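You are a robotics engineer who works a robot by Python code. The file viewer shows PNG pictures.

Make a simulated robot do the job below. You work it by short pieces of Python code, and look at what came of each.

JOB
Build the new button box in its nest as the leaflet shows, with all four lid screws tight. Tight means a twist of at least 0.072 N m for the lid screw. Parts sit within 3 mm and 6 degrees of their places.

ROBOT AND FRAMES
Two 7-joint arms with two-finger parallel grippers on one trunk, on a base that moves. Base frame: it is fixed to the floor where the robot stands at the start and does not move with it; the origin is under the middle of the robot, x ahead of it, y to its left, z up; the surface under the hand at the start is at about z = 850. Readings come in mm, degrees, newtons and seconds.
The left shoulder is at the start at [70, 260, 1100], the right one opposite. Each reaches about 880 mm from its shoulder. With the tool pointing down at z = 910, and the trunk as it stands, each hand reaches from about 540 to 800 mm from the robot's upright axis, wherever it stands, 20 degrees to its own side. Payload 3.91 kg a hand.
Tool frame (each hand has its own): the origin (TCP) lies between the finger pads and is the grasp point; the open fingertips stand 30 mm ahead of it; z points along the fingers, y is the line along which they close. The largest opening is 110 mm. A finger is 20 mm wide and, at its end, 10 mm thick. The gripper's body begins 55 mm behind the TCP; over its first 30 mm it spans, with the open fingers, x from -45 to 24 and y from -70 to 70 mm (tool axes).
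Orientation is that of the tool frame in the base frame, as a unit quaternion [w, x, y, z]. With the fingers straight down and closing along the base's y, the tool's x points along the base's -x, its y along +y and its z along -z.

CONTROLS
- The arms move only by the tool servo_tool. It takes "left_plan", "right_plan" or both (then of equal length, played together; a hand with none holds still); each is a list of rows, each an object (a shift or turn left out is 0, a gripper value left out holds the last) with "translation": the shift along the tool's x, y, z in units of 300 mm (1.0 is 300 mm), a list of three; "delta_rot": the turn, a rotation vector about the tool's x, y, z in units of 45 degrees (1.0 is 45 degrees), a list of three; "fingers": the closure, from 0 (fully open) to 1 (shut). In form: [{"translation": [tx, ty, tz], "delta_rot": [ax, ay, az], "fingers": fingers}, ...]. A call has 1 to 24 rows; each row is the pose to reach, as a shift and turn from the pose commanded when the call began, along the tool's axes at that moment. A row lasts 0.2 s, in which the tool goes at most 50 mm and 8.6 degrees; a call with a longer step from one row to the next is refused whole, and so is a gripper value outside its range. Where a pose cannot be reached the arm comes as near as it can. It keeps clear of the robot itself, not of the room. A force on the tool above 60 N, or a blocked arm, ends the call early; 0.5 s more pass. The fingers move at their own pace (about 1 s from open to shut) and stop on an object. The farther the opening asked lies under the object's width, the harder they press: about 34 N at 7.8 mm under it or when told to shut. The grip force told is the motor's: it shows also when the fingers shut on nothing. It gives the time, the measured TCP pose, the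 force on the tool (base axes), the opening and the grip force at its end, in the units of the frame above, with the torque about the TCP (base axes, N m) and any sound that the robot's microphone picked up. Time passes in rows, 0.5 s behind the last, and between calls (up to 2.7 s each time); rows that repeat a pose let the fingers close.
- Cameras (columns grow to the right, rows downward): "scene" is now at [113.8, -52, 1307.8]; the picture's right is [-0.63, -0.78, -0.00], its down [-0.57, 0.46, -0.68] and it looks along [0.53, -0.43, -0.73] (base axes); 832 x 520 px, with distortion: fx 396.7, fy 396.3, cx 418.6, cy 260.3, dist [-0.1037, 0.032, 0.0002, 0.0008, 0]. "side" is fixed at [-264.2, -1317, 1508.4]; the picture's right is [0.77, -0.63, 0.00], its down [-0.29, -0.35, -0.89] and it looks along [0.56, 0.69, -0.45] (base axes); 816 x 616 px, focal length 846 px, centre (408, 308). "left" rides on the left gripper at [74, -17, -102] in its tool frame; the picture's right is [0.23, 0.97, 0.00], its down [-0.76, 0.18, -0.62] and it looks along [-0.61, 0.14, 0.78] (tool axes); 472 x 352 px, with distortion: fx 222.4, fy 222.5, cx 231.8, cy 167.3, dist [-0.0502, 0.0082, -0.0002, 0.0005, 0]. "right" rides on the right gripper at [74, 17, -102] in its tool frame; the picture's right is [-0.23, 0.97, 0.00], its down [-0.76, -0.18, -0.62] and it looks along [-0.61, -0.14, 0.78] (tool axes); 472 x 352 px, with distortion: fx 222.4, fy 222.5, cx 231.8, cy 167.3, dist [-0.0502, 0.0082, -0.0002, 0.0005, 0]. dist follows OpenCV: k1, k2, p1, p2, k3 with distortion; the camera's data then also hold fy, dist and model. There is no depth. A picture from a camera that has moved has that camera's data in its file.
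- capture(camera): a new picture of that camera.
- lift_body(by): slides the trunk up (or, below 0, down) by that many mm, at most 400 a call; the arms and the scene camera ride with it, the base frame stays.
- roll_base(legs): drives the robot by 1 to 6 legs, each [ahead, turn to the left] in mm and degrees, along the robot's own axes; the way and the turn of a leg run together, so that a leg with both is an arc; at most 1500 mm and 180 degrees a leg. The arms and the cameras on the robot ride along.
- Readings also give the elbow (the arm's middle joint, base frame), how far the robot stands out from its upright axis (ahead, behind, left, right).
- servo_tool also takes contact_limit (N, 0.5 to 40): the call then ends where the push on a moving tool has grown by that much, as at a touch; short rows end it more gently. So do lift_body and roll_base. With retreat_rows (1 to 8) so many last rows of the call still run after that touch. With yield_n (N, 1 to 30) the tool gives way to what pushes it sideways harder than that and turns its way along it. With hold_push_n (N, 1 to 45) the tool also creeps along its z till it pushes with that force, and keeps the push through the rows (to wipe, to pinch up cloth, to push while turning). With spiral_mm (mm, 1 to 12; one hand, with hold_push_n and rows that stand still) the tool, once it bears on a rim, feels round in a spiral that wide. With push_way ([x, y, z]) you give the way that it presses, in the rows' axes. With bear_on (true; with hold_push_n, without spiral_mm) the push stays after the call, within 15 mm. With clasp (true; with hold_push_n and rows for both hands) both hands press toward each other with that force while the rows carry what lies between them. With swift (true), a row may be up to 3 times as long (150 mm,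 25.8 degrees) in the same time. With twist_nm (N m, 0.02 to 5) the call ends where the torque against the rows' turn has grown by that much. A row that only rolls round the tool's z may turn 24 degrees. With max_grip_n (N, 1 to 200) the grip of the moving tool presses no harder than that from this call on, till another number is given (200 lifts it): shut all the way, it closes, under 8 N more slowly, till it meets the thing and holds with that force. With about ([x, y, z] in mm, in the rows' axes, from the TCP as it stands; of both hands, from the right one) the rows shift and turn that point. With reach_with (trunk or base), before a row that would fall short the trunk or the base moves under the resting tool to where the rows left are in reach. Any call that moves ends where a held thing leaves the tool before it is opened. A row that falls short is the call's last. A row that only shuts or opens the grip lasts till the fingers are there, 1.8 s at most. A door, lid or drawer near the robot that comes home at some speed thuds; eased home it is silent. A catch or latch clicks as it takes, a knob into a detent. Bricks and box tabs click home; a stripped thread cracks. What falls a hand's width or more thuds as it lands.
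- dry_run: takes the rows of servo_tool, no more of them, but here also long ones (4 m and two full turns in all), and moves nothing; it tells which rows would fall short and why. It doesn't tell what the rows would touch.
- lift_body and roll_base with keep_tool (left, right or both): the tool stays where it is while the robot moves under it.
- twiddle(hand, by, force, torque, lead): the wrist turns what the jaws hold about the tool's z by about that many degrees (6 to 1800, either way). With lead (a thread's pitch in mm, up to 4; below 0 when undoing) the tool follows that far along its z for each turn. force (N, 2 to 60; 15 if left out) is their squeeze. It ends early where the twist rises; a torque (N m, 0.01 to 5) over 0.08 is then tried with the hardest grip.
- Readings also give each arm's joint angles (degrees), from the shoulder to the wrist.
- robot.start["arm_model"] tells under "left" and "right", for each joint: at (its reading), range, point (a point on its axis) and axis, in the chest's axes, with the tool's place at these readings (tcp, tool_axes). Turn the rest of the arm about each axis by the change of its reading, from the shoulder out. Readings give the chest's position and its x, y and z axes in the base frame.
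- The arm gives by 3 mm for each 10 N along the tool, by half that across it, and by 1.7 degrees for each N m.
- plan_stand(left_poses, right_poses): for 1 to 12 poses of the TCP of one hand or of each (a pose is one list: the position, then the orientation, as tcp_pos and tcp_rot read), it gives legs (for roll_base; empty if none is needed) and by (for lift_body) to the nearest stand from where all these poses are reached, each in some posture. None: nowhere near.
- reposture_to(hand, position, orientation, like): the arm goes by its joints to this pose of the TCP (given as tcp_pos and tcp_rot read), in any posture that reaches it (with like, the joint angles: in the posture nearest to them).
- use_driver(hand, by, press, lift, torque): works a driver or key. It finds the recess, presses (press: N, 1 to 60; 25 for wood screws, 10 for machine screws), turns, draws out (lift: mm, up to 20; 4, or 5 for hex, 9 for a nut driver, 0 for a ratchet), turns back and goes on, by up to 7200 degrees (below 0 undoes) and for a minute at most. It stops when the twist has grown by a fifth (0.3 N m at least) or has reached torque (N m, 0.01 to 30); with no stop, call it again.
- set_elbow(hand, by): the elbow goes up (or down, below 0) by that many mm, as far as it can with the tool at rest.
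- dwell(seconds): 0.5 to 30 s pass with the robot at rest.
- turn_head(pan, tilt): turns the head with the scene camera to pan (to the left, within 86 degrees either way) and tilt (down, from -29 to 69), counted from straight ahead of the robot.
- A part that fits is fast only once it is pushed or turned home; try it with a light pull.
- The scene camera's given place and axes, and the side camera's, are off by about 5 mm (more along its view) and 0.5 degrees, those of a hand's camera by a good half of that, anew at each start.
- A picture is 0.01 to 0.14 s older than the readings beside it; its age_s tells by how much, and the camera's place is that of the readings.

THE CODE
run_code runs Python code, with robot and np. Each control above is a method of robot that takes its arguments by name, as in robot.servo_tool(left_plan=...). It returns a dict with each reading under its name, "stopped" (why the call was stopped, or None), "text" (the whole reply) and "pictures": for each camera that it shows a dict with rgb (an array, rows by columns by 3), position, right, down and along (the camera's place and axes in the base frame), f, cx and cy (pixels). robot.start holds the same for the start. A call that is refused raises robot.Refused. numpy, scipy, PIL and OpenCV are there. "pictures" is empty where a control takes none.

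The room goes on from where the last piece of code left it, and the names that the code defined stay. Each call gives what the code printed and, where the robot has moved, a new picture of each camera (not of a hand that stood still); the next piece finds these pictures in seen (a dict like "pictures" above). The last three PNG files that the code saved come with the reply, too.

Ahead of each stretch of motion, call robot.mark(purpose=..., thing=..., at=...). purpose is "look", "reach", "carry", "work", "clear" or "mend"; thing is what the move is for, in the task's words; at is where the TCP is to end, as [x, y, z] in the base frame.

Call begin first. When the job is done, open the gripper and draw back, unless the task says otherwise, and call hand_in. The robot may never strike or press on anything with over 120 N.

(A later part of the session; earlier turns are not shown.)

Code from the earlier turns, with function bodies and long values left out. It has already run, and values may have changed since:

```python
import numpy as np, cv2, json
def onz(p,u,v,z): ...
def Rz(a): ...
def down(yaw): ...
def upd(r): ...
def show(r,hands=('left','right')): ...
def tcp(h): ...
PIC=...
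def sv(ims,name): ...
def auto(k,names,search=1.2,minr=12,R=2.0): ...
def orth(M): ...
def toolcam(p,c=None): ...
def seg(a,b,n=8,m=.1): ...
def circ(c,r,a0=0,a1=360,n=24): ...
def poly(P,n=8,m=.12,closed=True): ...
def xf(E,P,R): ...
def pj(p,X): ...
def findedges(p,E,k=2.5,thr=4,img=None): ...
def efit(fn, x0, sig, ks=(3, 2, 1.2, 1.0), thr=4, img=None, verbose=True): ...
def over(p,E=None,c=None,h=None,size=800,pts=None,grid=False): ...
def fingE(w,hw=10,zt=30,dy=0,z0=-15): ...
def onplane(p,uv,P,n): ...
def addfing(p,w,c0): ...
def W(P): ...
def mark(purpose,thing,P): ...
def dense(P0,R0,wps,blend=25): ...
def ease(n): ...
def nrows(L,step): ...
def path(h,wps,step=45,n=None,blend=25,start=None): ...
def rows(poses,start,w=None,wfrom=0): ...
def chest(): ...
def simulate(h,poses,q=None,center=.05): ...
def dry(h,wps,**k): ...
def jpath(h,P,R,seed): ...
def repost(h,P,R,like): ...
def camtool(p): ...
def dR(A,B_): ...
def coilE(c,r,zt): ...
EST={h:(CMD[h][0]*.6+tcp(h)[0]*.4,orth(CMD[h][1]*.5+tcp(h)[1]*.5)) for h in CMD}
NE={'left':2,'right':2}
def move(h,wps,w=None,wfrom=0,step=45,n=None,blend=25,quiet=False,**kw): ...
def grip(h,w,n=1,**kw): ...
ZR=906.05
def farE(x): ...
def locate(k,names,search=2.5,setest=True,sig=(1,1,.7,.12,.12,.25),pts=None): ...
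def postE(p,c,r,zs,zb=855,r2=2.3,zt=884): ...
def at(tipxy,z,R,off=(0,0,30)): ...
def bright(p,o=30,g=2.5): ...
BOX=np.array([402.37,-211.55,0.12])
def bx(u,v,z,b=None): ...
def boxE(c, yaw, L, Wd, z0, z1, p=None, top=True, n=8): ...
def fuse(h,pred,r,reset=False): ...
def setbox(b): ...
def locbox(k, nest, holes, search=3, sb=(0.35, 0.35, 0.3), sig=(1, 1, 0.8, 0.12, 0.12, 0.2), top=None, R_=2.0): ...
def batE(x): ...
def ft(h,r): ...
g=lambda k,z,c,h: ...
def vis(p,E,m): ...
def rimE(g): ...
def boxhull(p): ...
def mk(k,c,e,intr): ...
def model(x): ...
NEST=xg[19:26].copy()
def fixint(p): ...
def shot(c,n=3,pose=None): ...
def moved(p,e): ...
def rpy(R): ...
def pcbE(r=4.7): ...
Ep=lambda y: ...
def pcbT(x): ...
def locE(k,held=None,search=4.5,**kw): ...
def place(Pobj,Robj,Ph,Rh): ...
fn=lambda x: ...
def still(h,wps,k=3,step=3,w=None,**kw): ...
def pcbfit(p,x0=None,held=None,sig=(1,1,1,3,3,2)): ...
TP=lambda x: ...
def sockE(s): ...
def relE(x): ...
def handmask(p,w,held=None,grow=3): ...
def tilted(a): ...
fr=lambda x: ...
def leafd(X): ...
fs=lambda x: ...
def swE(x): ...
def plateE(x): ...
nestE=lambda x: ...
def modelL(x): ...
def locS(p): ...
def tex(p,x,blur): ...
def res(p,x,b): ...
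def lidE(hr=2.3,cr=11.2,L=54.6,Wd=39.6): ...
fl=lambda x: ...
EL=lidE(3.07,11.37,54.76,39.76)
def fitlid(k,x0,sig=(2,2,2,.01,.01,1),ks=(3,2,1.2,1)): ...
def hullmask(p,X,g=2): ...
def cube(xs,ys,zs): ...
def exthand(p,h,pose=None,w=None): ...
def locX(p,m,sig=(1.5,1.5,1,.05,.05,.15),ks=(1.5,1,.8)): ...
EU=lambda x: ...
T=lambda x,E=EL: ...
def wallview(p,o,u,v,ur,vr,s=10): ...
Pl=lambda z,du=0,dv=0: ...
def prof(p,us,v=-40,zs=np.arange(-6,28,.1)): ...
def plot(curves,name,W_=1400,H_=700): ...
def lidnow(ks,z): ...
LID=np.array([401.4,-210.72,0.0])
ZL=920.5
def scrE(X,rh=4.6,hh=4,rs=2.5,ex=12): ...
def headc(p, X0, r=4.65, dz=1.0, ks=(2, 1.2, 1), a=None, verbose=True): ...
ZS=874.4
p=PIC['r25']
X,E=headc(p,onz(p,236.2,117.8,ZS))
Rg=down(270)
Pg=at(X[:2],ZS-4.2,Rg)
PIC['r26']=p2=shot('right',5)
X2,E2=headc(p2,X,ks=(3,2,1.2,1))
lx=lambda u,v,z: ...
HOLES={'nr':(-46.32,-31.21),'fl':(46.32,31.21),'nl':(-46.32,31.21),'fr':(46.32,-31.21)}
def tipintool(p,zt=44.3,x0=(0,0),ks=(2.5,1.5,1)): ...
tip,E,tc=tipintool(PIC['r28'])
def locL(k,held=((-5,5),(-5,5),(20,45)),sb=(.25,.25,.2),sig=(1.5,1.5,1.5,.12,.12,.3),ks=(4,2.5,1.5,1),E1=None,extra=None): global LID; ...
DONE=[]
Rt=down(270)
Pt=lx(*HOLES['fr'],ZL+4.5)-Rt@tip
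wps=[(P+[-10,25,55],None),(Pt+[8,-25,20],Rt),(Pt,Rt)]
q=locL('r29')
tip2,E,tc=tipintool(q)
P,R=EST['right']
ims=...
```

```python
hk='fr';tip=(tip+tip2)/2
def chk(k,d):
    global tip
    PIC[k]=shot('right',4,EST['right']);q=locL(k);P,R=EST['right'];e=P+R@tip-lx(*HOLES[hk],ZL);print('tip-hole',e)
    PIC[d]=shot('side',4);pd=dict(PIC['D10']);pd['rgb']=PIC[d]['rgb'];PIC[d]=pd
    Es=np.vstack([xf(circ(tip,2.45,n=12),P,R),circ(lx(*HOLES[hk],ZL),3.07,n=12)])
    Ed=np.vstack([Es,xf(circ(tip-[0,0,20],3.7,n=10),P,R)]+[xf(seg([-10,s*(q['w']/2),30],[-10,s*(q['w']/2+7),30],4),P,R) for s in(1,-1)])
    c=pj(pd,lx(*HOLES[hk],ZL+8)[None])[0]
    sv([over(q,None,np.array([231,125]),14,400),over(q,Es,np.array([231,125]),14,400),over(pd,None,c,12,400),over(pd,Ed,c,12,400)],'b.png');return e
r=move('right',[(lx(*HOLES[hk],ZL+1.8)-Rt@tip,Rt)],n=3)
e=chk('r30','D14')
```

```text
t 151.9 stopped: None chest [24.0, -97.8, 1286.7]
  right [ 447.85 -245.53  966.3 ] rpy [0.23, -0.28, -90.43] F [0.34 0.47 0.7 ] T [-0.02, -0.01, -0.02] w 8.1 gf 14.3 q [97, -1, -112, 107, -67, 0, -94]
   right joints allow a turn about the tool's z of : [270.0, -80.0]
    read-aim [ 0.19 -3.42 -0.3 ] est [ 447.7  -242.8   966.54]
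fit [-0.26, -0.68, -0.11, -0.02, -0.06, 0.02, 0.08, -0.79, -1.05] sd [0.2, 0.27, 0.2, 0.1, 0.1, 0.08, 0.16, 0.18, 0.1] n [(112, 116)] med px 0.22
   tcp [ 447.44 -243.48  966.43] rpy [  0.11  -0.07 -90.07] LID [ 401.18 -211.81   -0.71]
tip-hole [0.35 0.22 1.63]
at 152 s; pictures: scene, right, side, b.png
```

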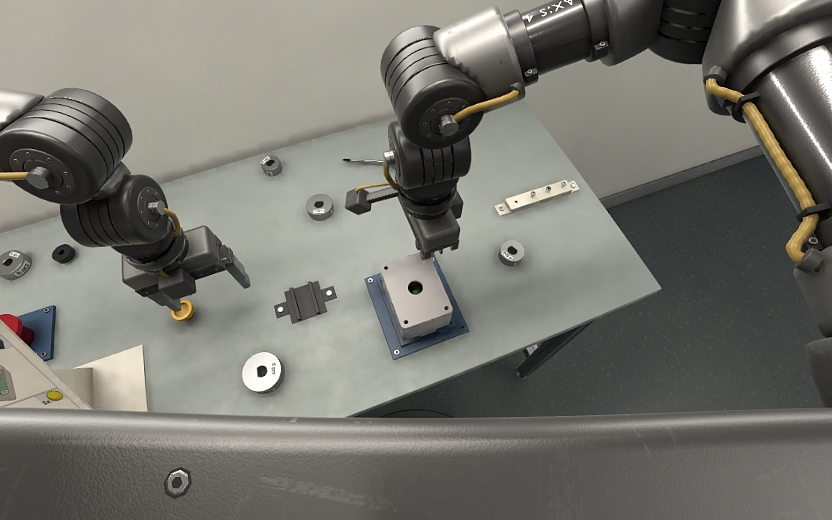

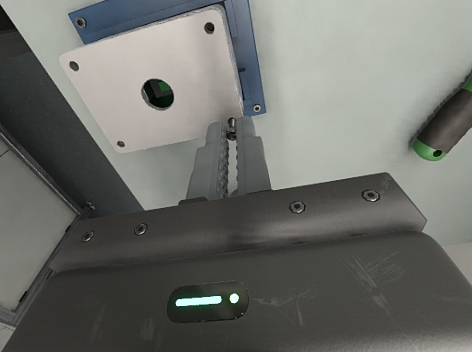

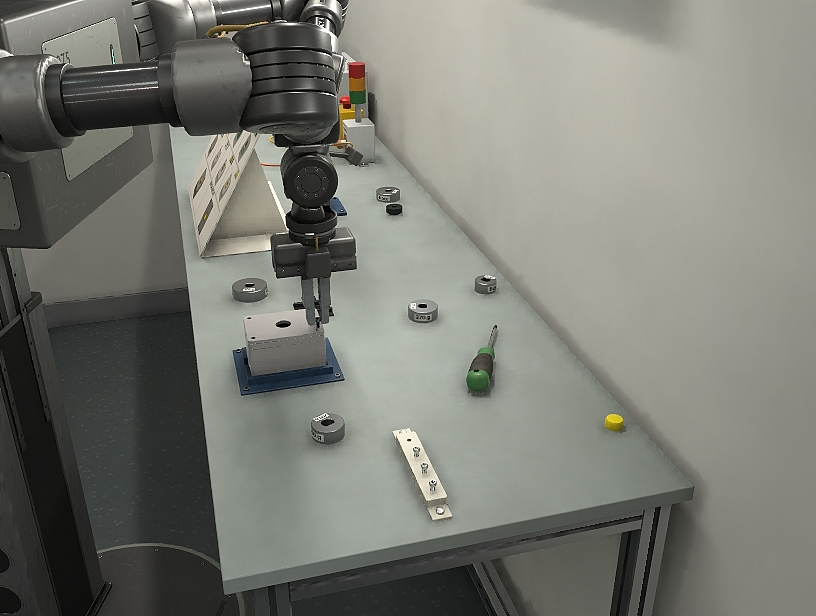

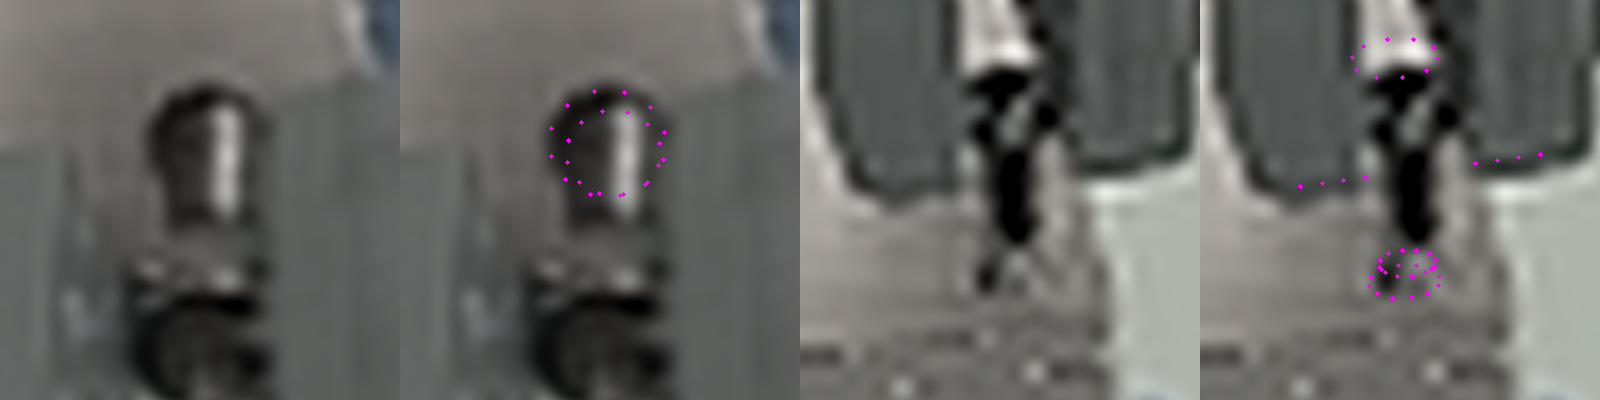

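```python
xL=lidnow(('S15','D15'),920.7)
sv([np.vstack([wallview(PIC[k],bx(0,-40,ZR),[1,0,0],[0,0,1],(-65,65),(-20,45),7) for k in('D10','D14')])],'c.png')
sv([over(PIC[k],None,np.array([170,70]),105,800) for k in('r29','r30')],'a.png')
```

```text
fit [0.98, -0.88, 0.51, 0.01, 0.0, 0.02] sd [0.59, 0.58, 0.79, 0.05, 0.05, 0.11] n [(51, 60)] med px 0.25
fit [-0.1, -0.56, 4.55, 0.0, 0.01, -0.02] sd [0.91, 0.92, 1.79, 0.04, 0.04, 0.08] n [(54, 59)] med px 0.21
fit [401.57, -212.16, 920.76, 0.13, 0.03, 179.1] sd [0.09, 0.09, 0.1, 0.18, 0.15, 0.13] n [(77, 79), (75, 80)] med px 0.21
lid-box [-0.18 -1.39] top above rim 14.714513135757784
at 152 s; pictures: b.png, c.png, a.png
```

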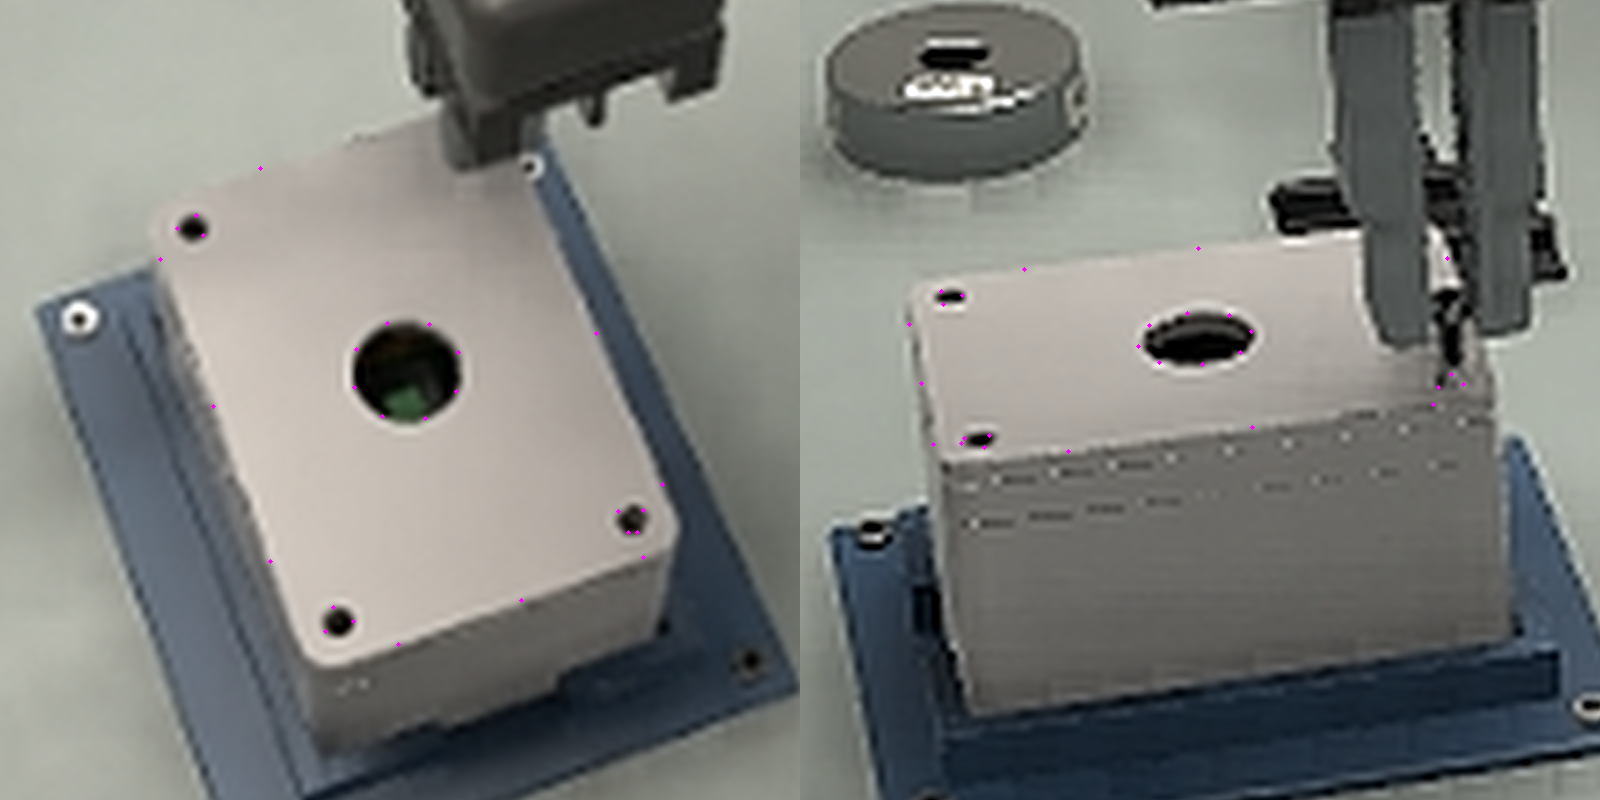

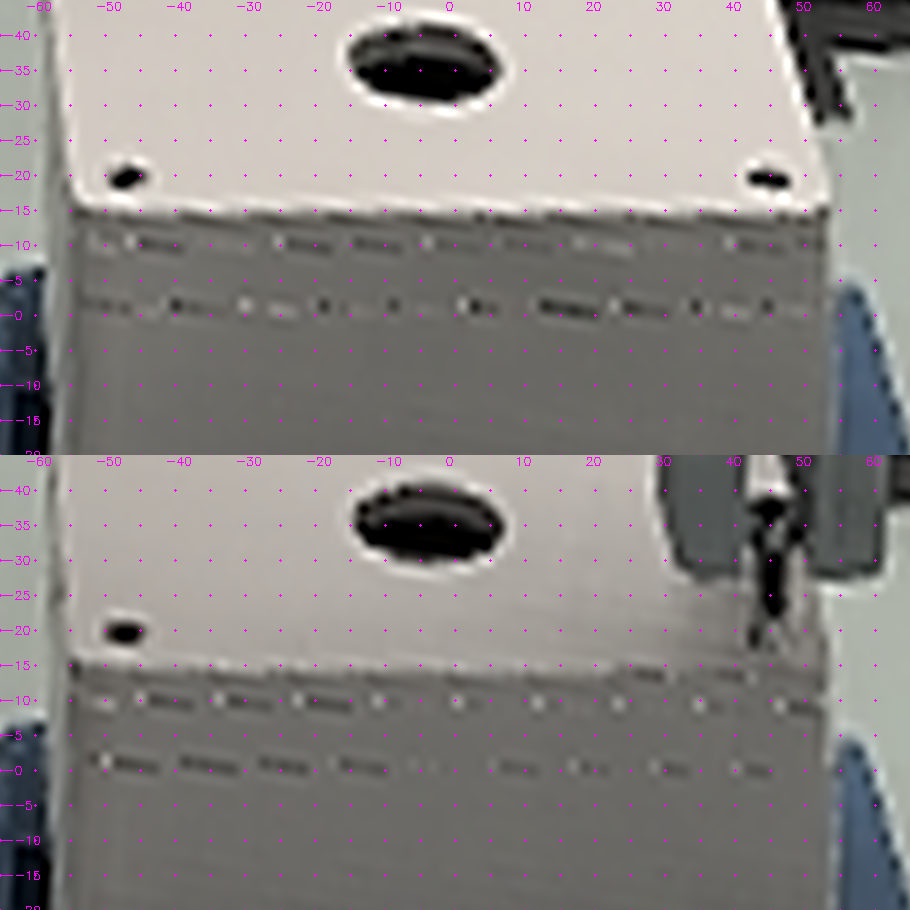

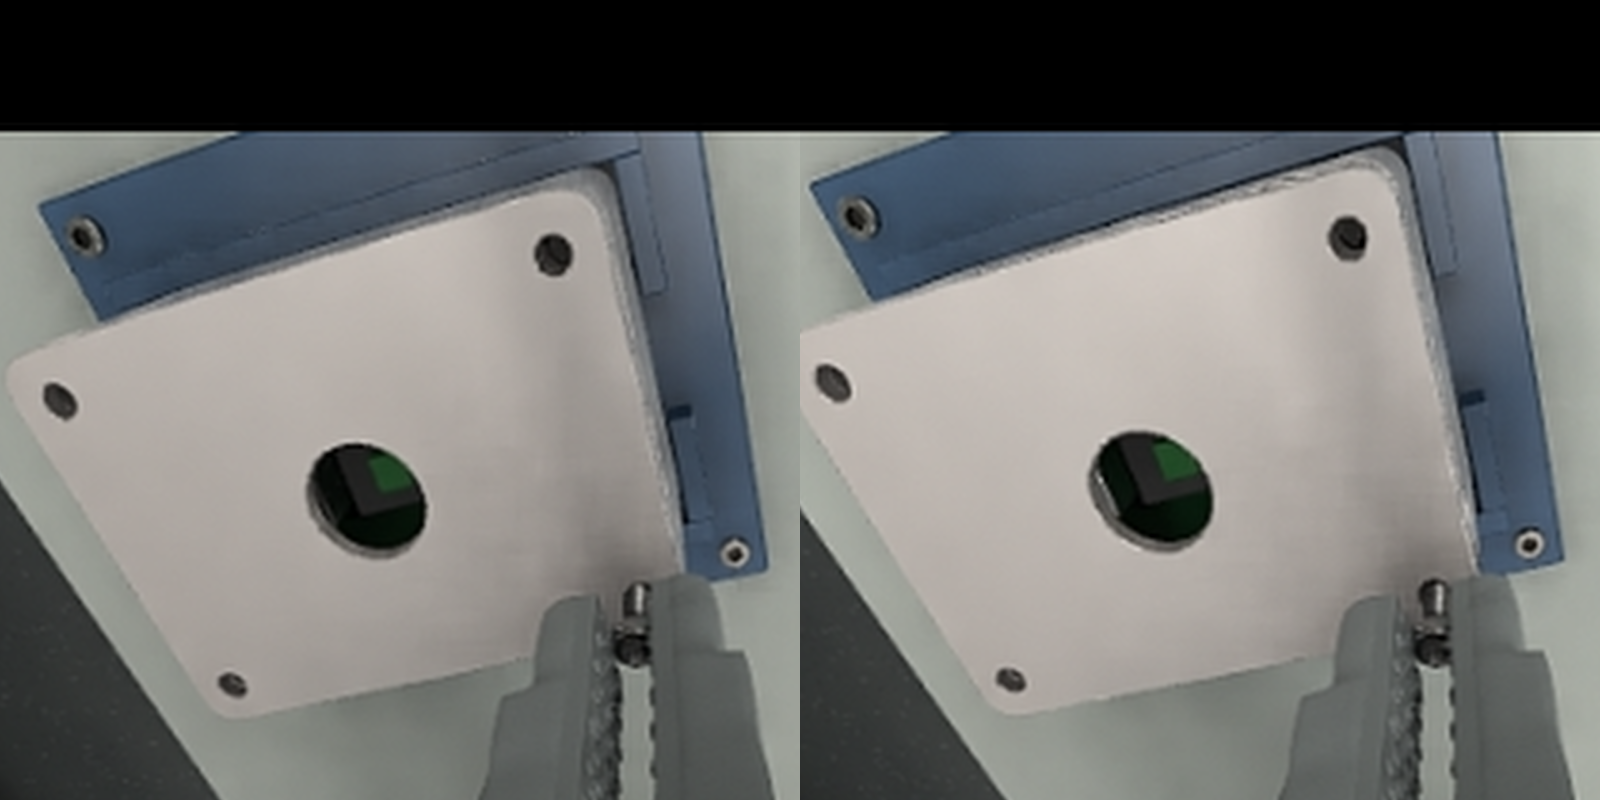

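```python
P,R=EST['right'];P0=P.copy()
r=move('right',[(P+[-.15,.4,-2],Rt),(P+[-.15,.5,-17],Rt)],step=3,blend=1,contact_limit=3)
ft('right',r)
def chk(k,d,**kw):
    PIC[k]=shot('right',4,EST['right']);q=locL(k,**kw);P,R=EST['right'];H_=lx(*HOLES[hk],ZL);print('hole in tool',R.T@(H_-P))
    PIC[d]=shot('side',4);pd=dict(PIC['D10']);pd['rgb']=PIC[d]['rgb'];PIC[d]=pd
    Es=np.vstack([circ(H_,3.07,n=12)])
    Ed=np.vstack([Es]+[xf(seg([-10,s*(q['w']/2),30],[-10,s*(q['w']/2+7),30],4),P,R) for s in(1,-1)])
    c=pj(pd,(H_+[0,0,6])[None])[0]
    sv([over(q,None,np.array([231,130]),16,400,grid=True),over(q,Es,np.array([231,130]),16,400),over(pd,None,c,12,400,grid=True),over(pd,Ed,c,12,400)],'b.png');return R.T@(H_-P)
e=chk('r31','D16',sb=(.6,.6,.5))
```

```text
t 153.8 stopped: stopped in row 7 (right hand): the force on the tool changed by as much as was asked; the commanded pose now lies on the row's line, as far along as the tool got chest [24.0, -97.9, 1286.7]
  right [ 448.28 -243.27  953.6 ] rpy [0.23, -0.28, -90.43] F [ 0.26 -0.1   0.1 ] T [-0.02, -0.02, -0.01] w 8.1 gf 14.3 q [96, -1, -113, 106, -67, -1, -95]
   right joints allow a turn about the tool's z of : [270.0, -80.0]
   stopped in row 7 (right hand) : the force on the tool changed by as much as was asked; the commanded pose now lies on the row's line, as far along as the tool got
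    read-aim [ 1.   -0.29  4.17] est [ 448.28 -243.27  953.6 ]
   F [ 0.26 -0.1   0.1 ] T(Nmm) [-10.41 -26.3  -10.  ] contact at (n,t) from TCP ~ [ 262.98 -104.12]
fit [-0.54, 0.73, 0.34, 0.01, 0.02, 0.08, 0.16, -0.38, 0.66] sd [0.2, 0.26, 0.18, 0.09, 0.1, 0.09, 0.16, 0.18, 0.1] n [(112, 113)] med px 0.15
   tcp [ 447.75 -242.54  953.94] rpy [  0.2   -0.27 -90.34] LID [ 401.34 -212.19   -0.05]
hole in tool [-0.74 -0.23 33.45]
at 154 s; pictures: scene, right, side, b.png
```

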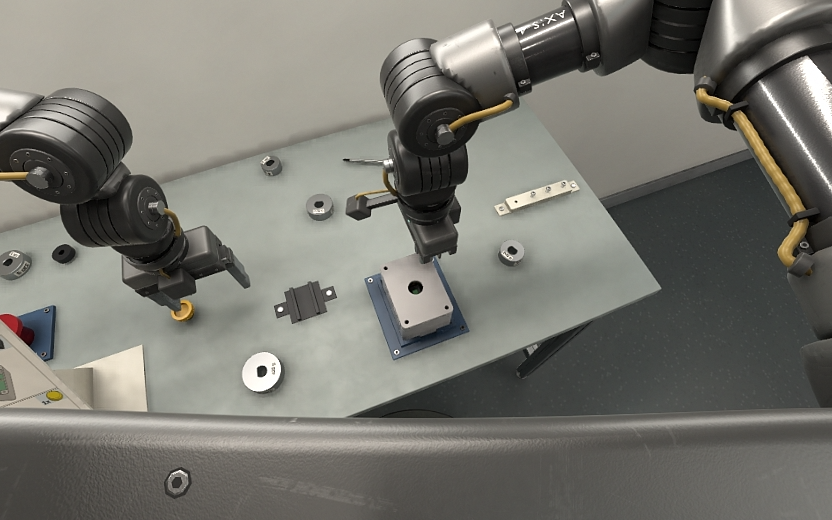

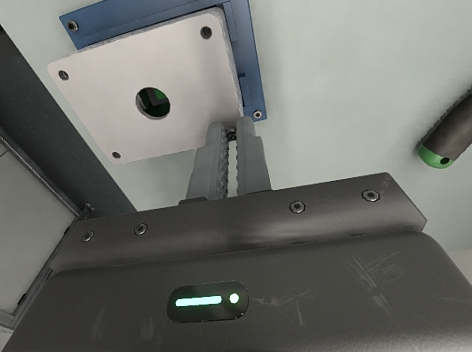

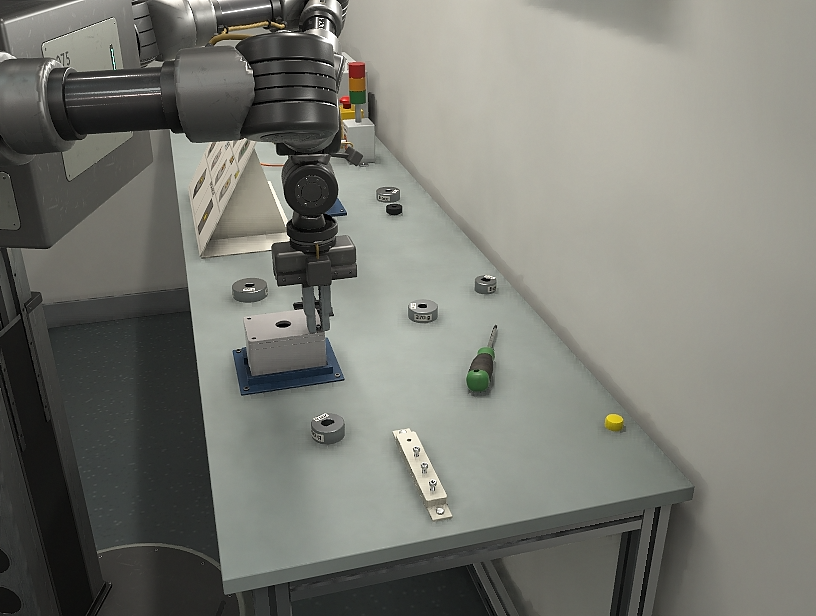

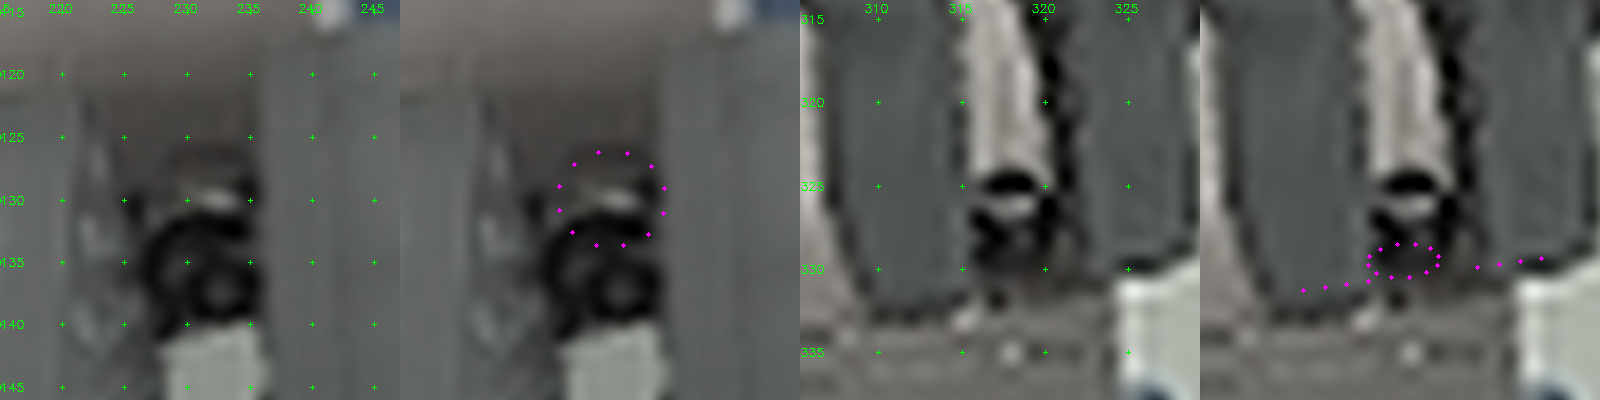

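```python
mark('work','lid screw',EST['right'][0])
r=upd(robot.twiddle(hand='right',by=540,force=15,lead=0.4));print(r['text']);show(r,('right',))
EST['right']=tcp('right')
e=chk('r32','D17',sb=(.8,.8,.6))
```

```text
t: 178.0
left_tcp_pos: [490.8, -126.1, 953.8]
left_tcp_rot: [0.003, 0.979, -0.203, 0.003]
left_contact_force: [0.8, -0.1, -0.3]
left_mean force: [-0.05, -0.2, 0.05]
left_torque: [0.02, 0.03, 0.01]
left_gripper_width: 96.2
left_finger_force: 0.0
left_joint angles: [97.2, 48.5, -119.5, 137.7, -69.7, -14.6, 16.6]
left_elbow: [638.4, 37.5, 1305.9]
right_tcp_pos: [315.0, -400.8, 950.9]
right_tcp_rot: [0.002, -0.551, 0.834, -0.003]
right_contact_force: [0.8, -0.2, -0.5]
right_mean force: [-0.1, 0.41, 0.44]
right_torque: [-0.02, -0.01, 0.0]
right_gripper_width: 15.2
right_finger_force: 0.0
right_joint angles: [84.8, 2.0, -97.6, 103.7, -83.6, -7.3, 80.3]
right_elbow: [175.5, -586.3, 1247.5]
trunk travel left (down, up): [-797.0, 143.0]
robot x, y, heading: [20.8, -99.0, -44.6]
stands out: [511.0, 284.0, 603.0, 323.0]
chest position: [24.0, -98.1, 1286.7]
chest axes: [[0.7128, -0.7014, -0.0002], [0.7014, 0.7128, -0.0001], [0.0002, -0.0001, 1.0]]
head pan, tilt: [0.1, 61.9]
fingers rolled: 540.0
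strokes: 6
t 178.0 stopped: None chest [24.0, -98.1, 1286.7]
  right [ 448.27 -242.73  950.9 ] rpy [-0.41, -0.0, 90.3] F [ 0.81  0.13 -0.5 ] T [-0.02, -0.01, 0.0] w 15.2 gf 0.0 q [85, 2, -98, 104, -84, -7, 80]
   left_mean force : [-0.05, -0.2, 0.05]
   right_mean force : [-0.1, 0.41, 0.44]
   fingers rolled : 540.0
   strokes : 6
fit [-0.43, 0.09, 1.76, 0.01, 0.03, 0.07, 0.9, 2.66, -0.44] sd [0.25, 0.19, 0.21, 0.11, 0.11, 0.09, 0.21, 0.16, 0.16] n [(85, 88)] med px 0.19
   tcp [ 447.83 -242.64  952.66] rpy [-0.39 -0.01 90.37] LID [ 402.24 -209.53   -0.49]
hole in tool [-1.5  -0.25 32.16]
at 178 s; pictures: scene, right, side, b.png
```

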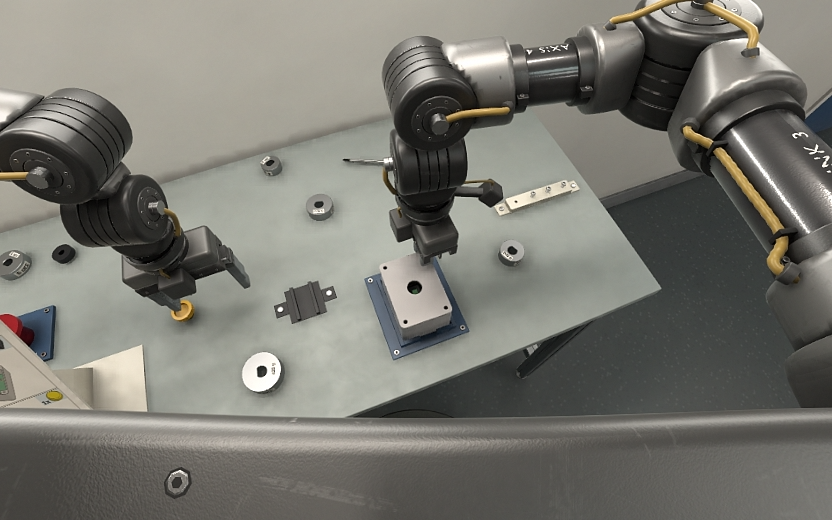

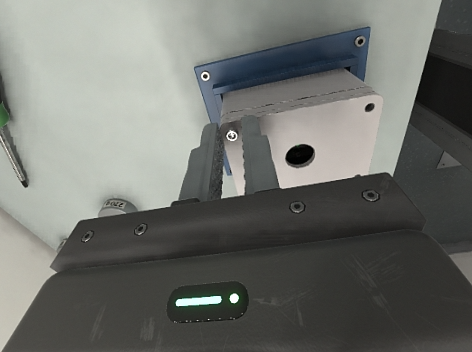

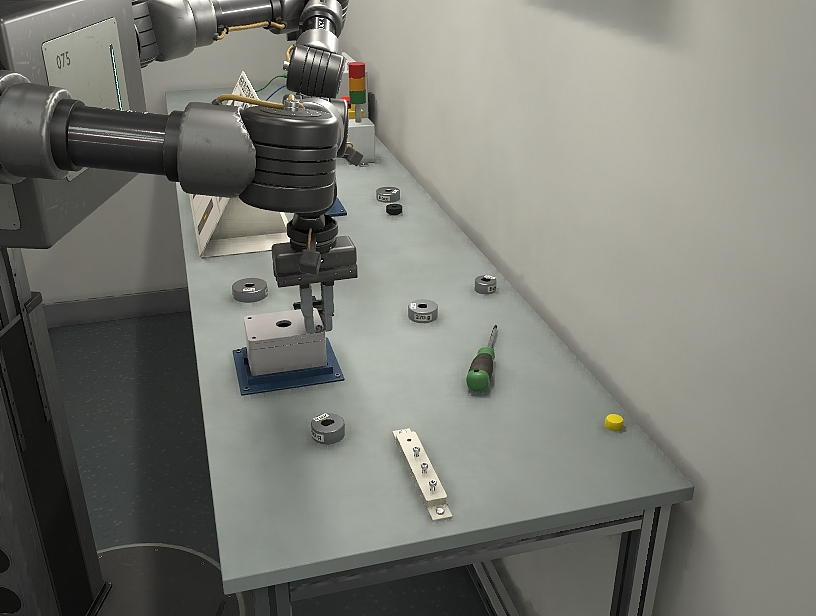

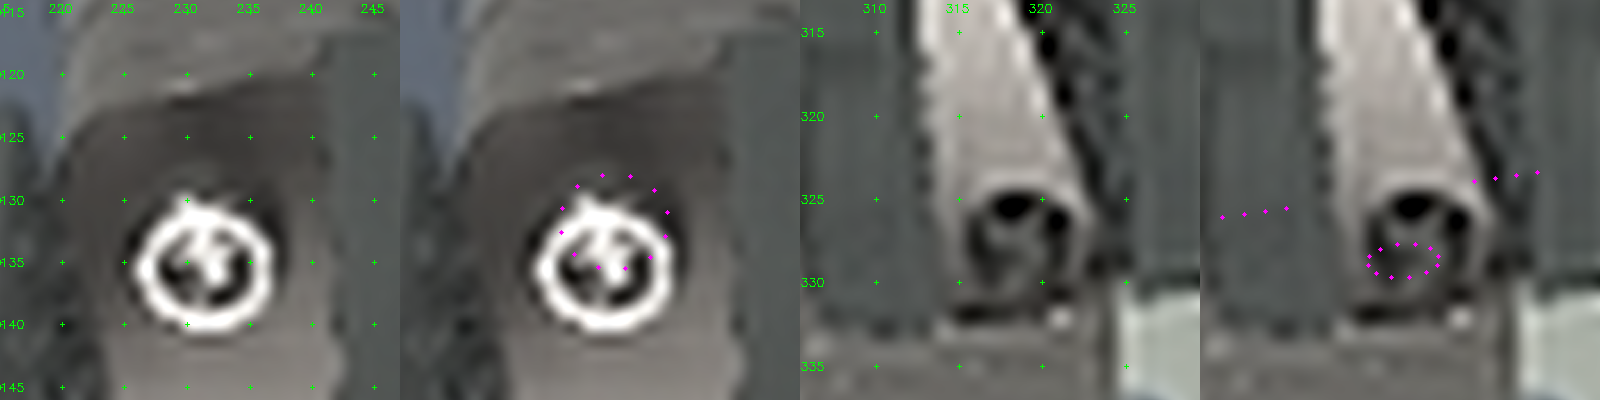

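```python
def headz(p,u,v,H_):
    zs=np.arange(0,14,.02);uv=pj(p,H_+zs[:,None]*[0,0,1.]);d=np.linalg.norm(uv-[u,v],axis=1);i=d.argmin();return round(zs[i],2),round(d[i],2)
print(headz(PIC['r32'],231.6,135.4,lx(*HOLES[hk],ZL)))
xL=lidnow(('S17','D17'),920.7)
sv([over(PIC['r32'],PIC['r32']['E'],np.array([290,105]),105,800),over(PIC['r32'],None,np.array([290,105]),105,800)],'a.png')
sv([np.vstack([wallview(PIC['r32'],lx(0,-39.9,ZL),Rz(LID[2])[:,0],[0,0,1],(-65,65),(-30,25),10)])],'c.png')
```

```text
(np.float64(4.98), np.float64(0.48))
fit [0.66, -0.68, 2.07, 0.01, 0.0, -0.01] sd [0.57, 0.59, 0.92, 0.05, 0.05, 0.09] n [(56, 59)] med px 0.16
fit [-0.25, -0.45, 5.58, 0.0, 0.02, 0.0] sd [0.93, 0.91, 1.78, 0.04, 0.04, 0.08] n [(54, 59)] med px 0.19
fit [402.57, -211.26, 920.64, -0.02, 0.04, 179.57] sd [0.09, 0.09, 0.1, 0.17, 0.16, 0.14] n [(80, 81), (74, 79)] med px 0.22
lid-box [ 0.81 -0.49] top above rim 14.58728990523366
at 178 s; pictures: b.png, a.png, c.png
```

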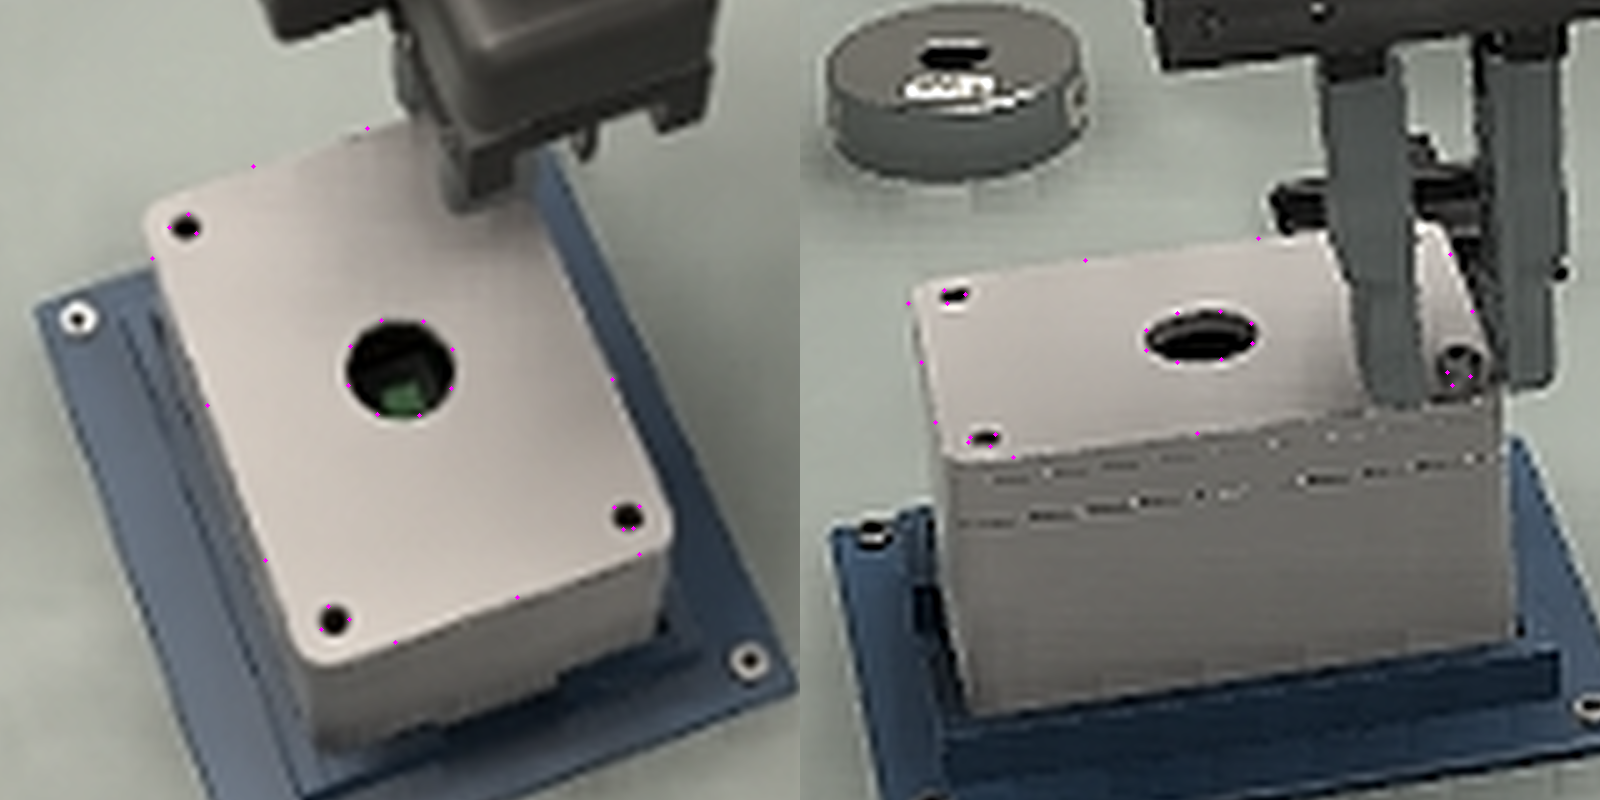

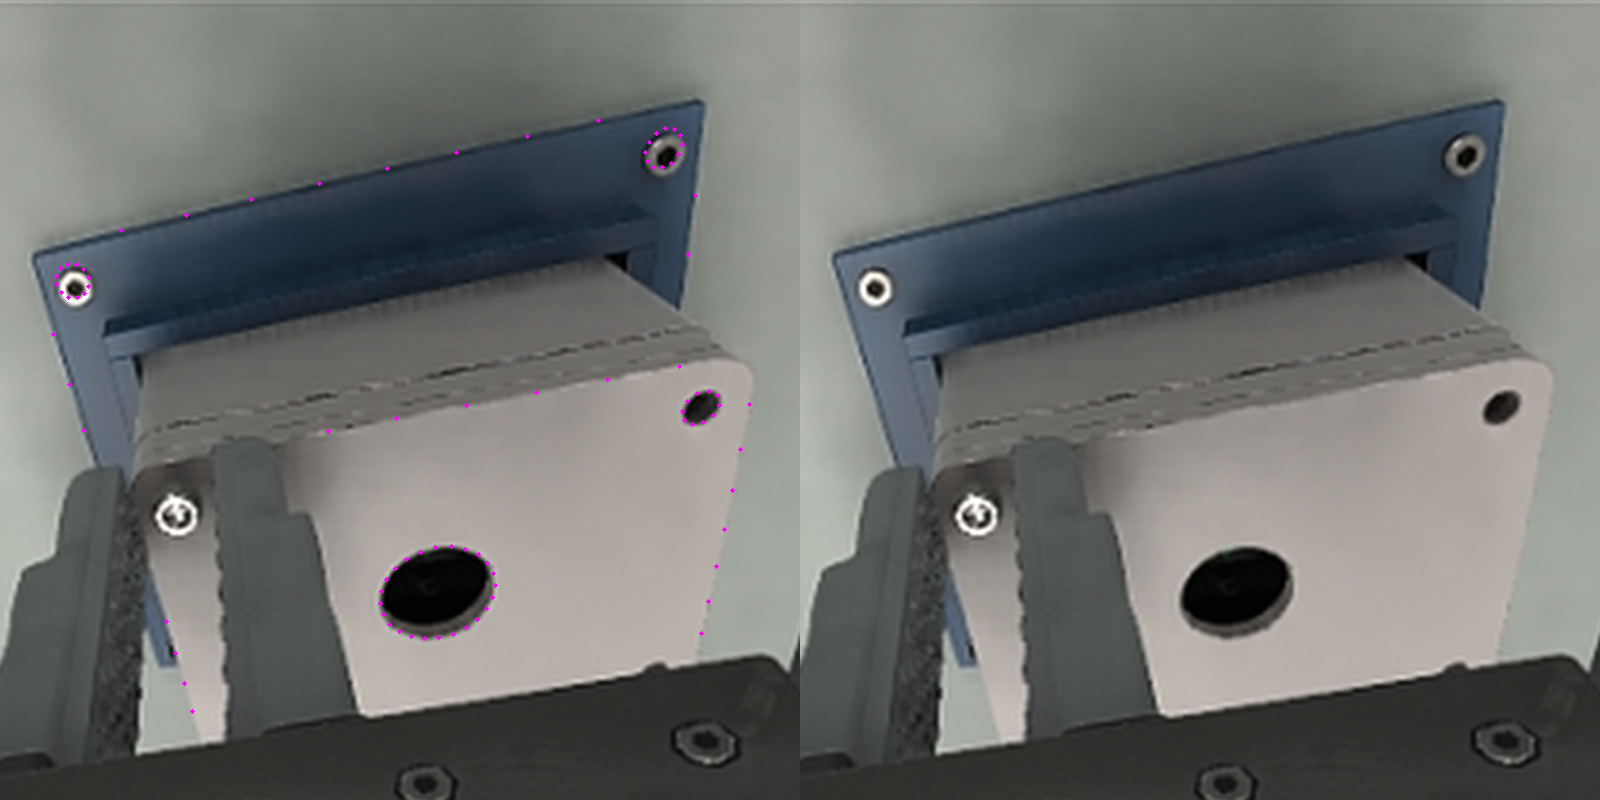

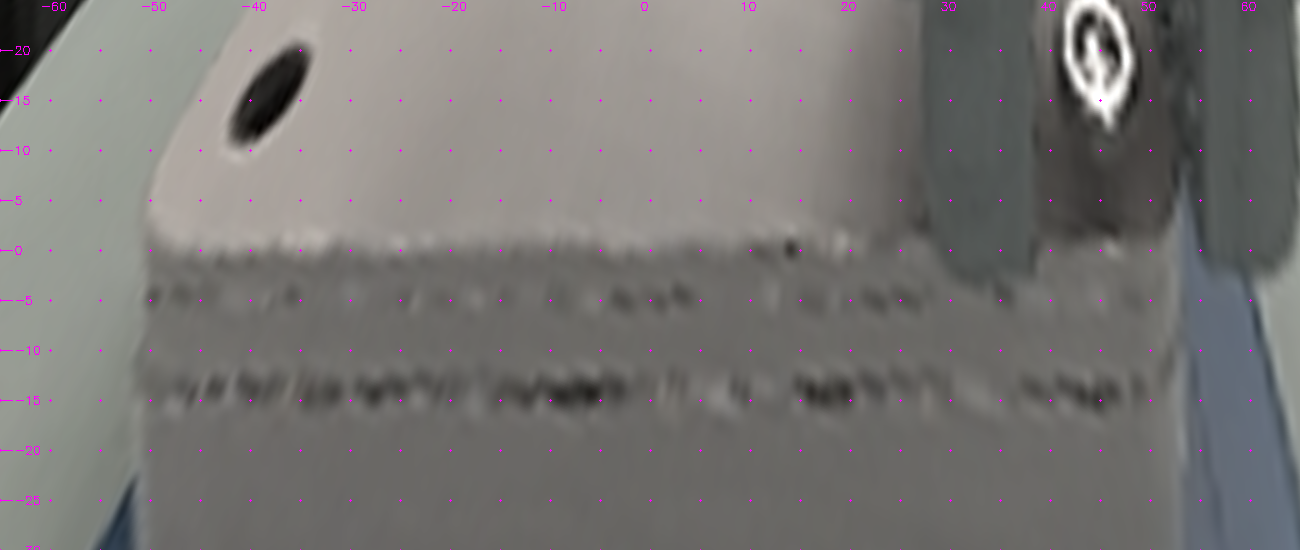

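```python
r=upd(robot.twiddle(hand='right',by=720,force=15,lead=0.4));show(r,('right',))
print([l for l in r['text'].split('\n') if not l.startswith(('left_','right_tcp','right_joint','right_elbow','chest','trunk','robot x','stands','head'))])
EST['right']=tcp('right')
e=chk('r33','D18',sb=(.8,.8,.6))
```

```text
t 217.2 stopped: None chest [24.1, -98.1, 1287.2]
  right [ 449.96 -245.38  953.3 ] rpy [0.28, 0.23, -90.43] F [ 0.17 -0.14  0.4 ] T [0.01, 0.0, 0.0] w 15.1 gf 0.0 q [94, 0, -111, 105, -68, -2, -96]
   left_mean force : [-0.42, -0.11, -0.17]
   right_mean force : [-0.38, -0.22, 0.37]
   fingers rolled : 720.0
   strokes : 8
['t: 217.2', 'right_contact_force: [0.1, -0.2, 0.4]', 'right_mean force: [-0.38, -0.22, 0.37]', 'right_torque: [0.01, 0.0, 0.0]', 'right_gripper_width: 15.1', 'right_finger_force: 0.0', 'fingers rolled: 720.0', 'strokes: 8']
fit [-0.48, 2.49, -0.51, 0.0, -0.01, 0.35, 0.84, 3.35, 0.53] sd [0.24, 0.36, 0.27, 0.11, 0.11, 0.14, 0.2, 0.25, 0.17] n [(57, 106)] med px 0.26
   tcp [ 449.48 -242.89  952.79] rpy [  0.29   0.23 -90.08] LID [ 403.08 -206.18    0.05]
hole in tool [ 5.41 -0.23 32.31]
at 217 s; pictures: scene, right, side, b.png
```

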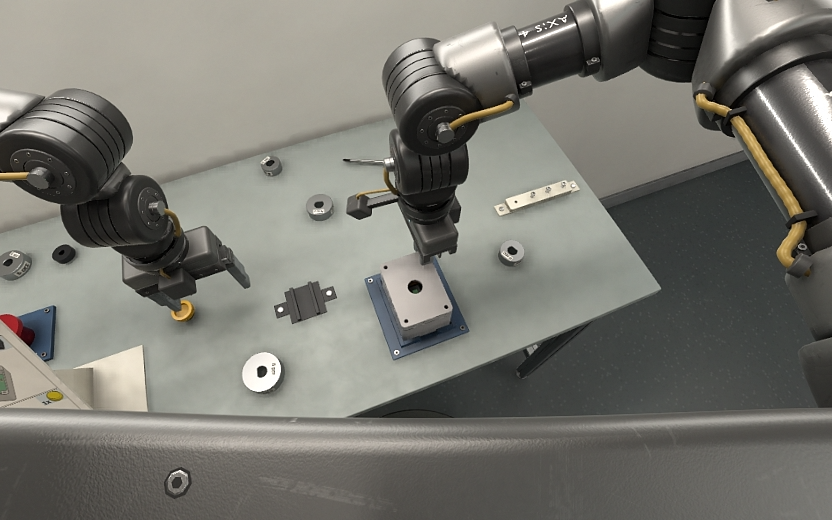

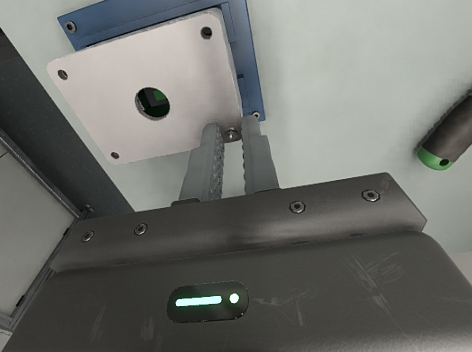

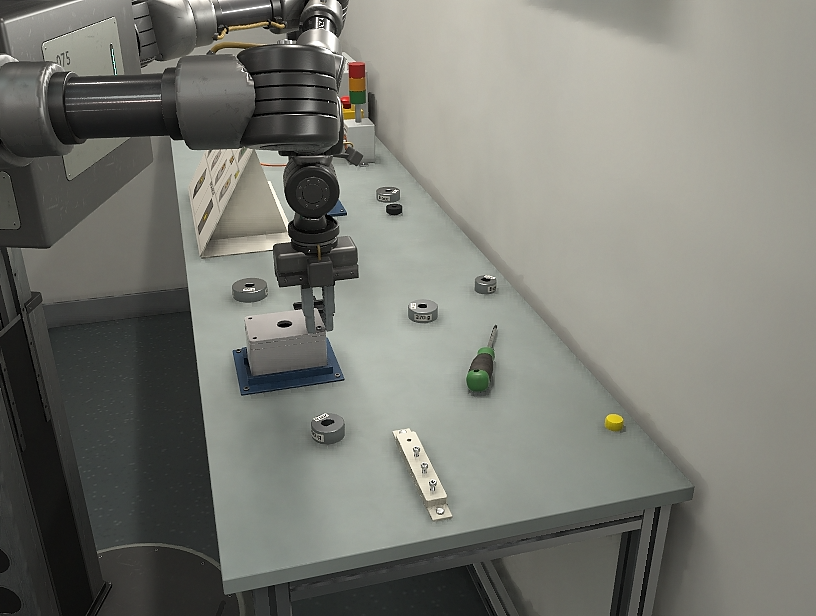

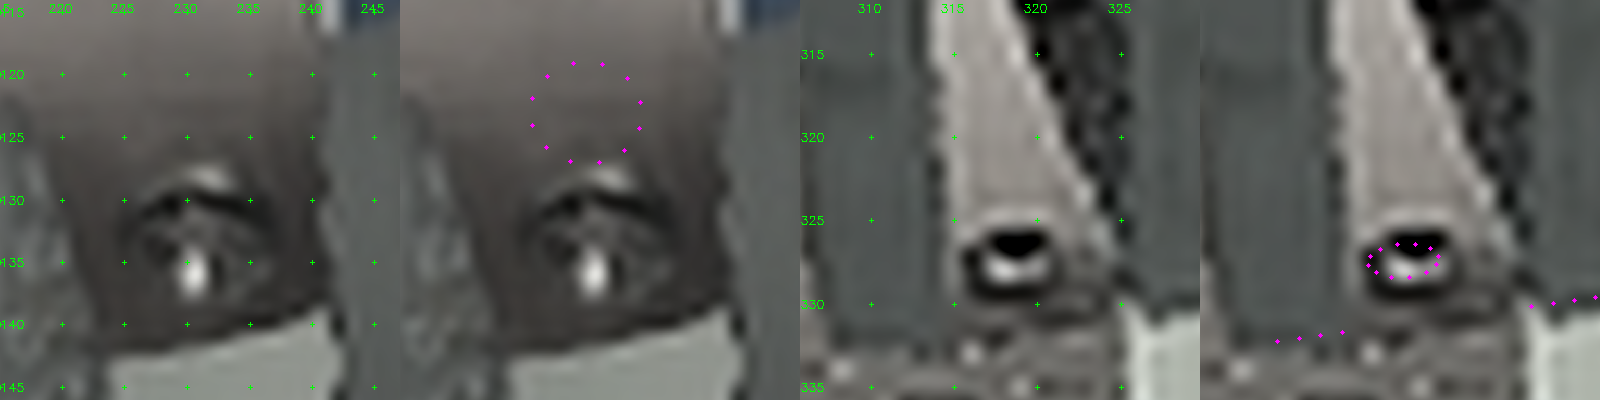

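```python
def lidnow(ks,z=920.7,pic=True):
    global LID
    x0=np.r_[401.9,-211.4,z,0,0,180];Q={}
    for k,cam in zip(ks,('scene','side')):
        p=shot(cam,4);mh=exthand(p,'left')|exthand(p,'right');mb=hullmask(p,cube((-56,56),(-41,41),(854,z))+[BOX[0],BOX[1],0])
        if cam=='side': q=dict(PIC['D10']);q['rgb']=p['rgb']
        else: q=locX(p,mh|mb)
        for X in DONE+[hk]: mh|=hullmask(p,cube((-5,5),(-5,5),(0,6))+bx(*HOLES[X],ZL),0)
        PIC[k]=q;Q[k]=vis(q,T(x0),mh)
    x=efit(lambda x:[(PIC[k],T(x)[Q[k]]) for k in Q],x0,[2,2,1,.4,.4,1],ks=(2.5,1.5,1,.8))
    LID=np.array([x[0],x[1],x[5]-180]);print('LID',LID,'top',x[2].round(2))
    if pic: sv([over(PIC[k],T(x)[Q[k]][::3],pj(PIC[k],bx(0,0,ZR)[None])[0],55,800) for k in Q],'b.png')
    return x
xL=lidnow(('S18','D18'),pic=False)
EST['right']=tcp('right')
e=chk('r33','D18',sb=(.8,.8,.6))
sv([over(PIC['r33'],PIC['r33']['E'],np.array([165,80]),110,800),over(PIC['r33'],None,np.array([165,80]),110,800)],'a.png')
g=lambda im,a=2.2:np.clip(im.astype(float)*a,0,255).astype(np.uint8)
sv([g(over(PIC[k],None,np.array([231,133]),11,500,grid=True)) for k in('r31','r32','r33')],'c.png')
```

```text
fit [0.82, -0.72, 1.16, 0.01, -0.0, 0.03] sd [0.58, 0.59, 0.88, 0.05, 0.05, 0.09] n [(56, 59)] med px 0.16
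fit [403.41, -212.47, 920.75, 0.07, -0.09, 179.54] sd [0.09, 0.1, 0.11, 0.17, 0.17, 0.14] n [(77, 77), (71, 71)] med px 0.25
LID [ 403.41 -212.47   -0.46] top 920.75
fit [-0.2, 2.31, -0.6, 0.07, 0.14, 0.36, -0.26, 0.1, 0.24] sd [0.26, 0.35, 0.26, 0.11, 0.14, 0.14, 0.22, 0.24, 0.15] n [(103, 105)] med px 0.19
   tcp [ 449.76 -243.07  952.7 ] rpy [  0.15   0.3  -90.07] LID [ 403.15 -212.37   -0.21]
hole in tool [-0.86 -0.49 32.19]
at 217 s; pictures: b.png, a.png, c.png
```

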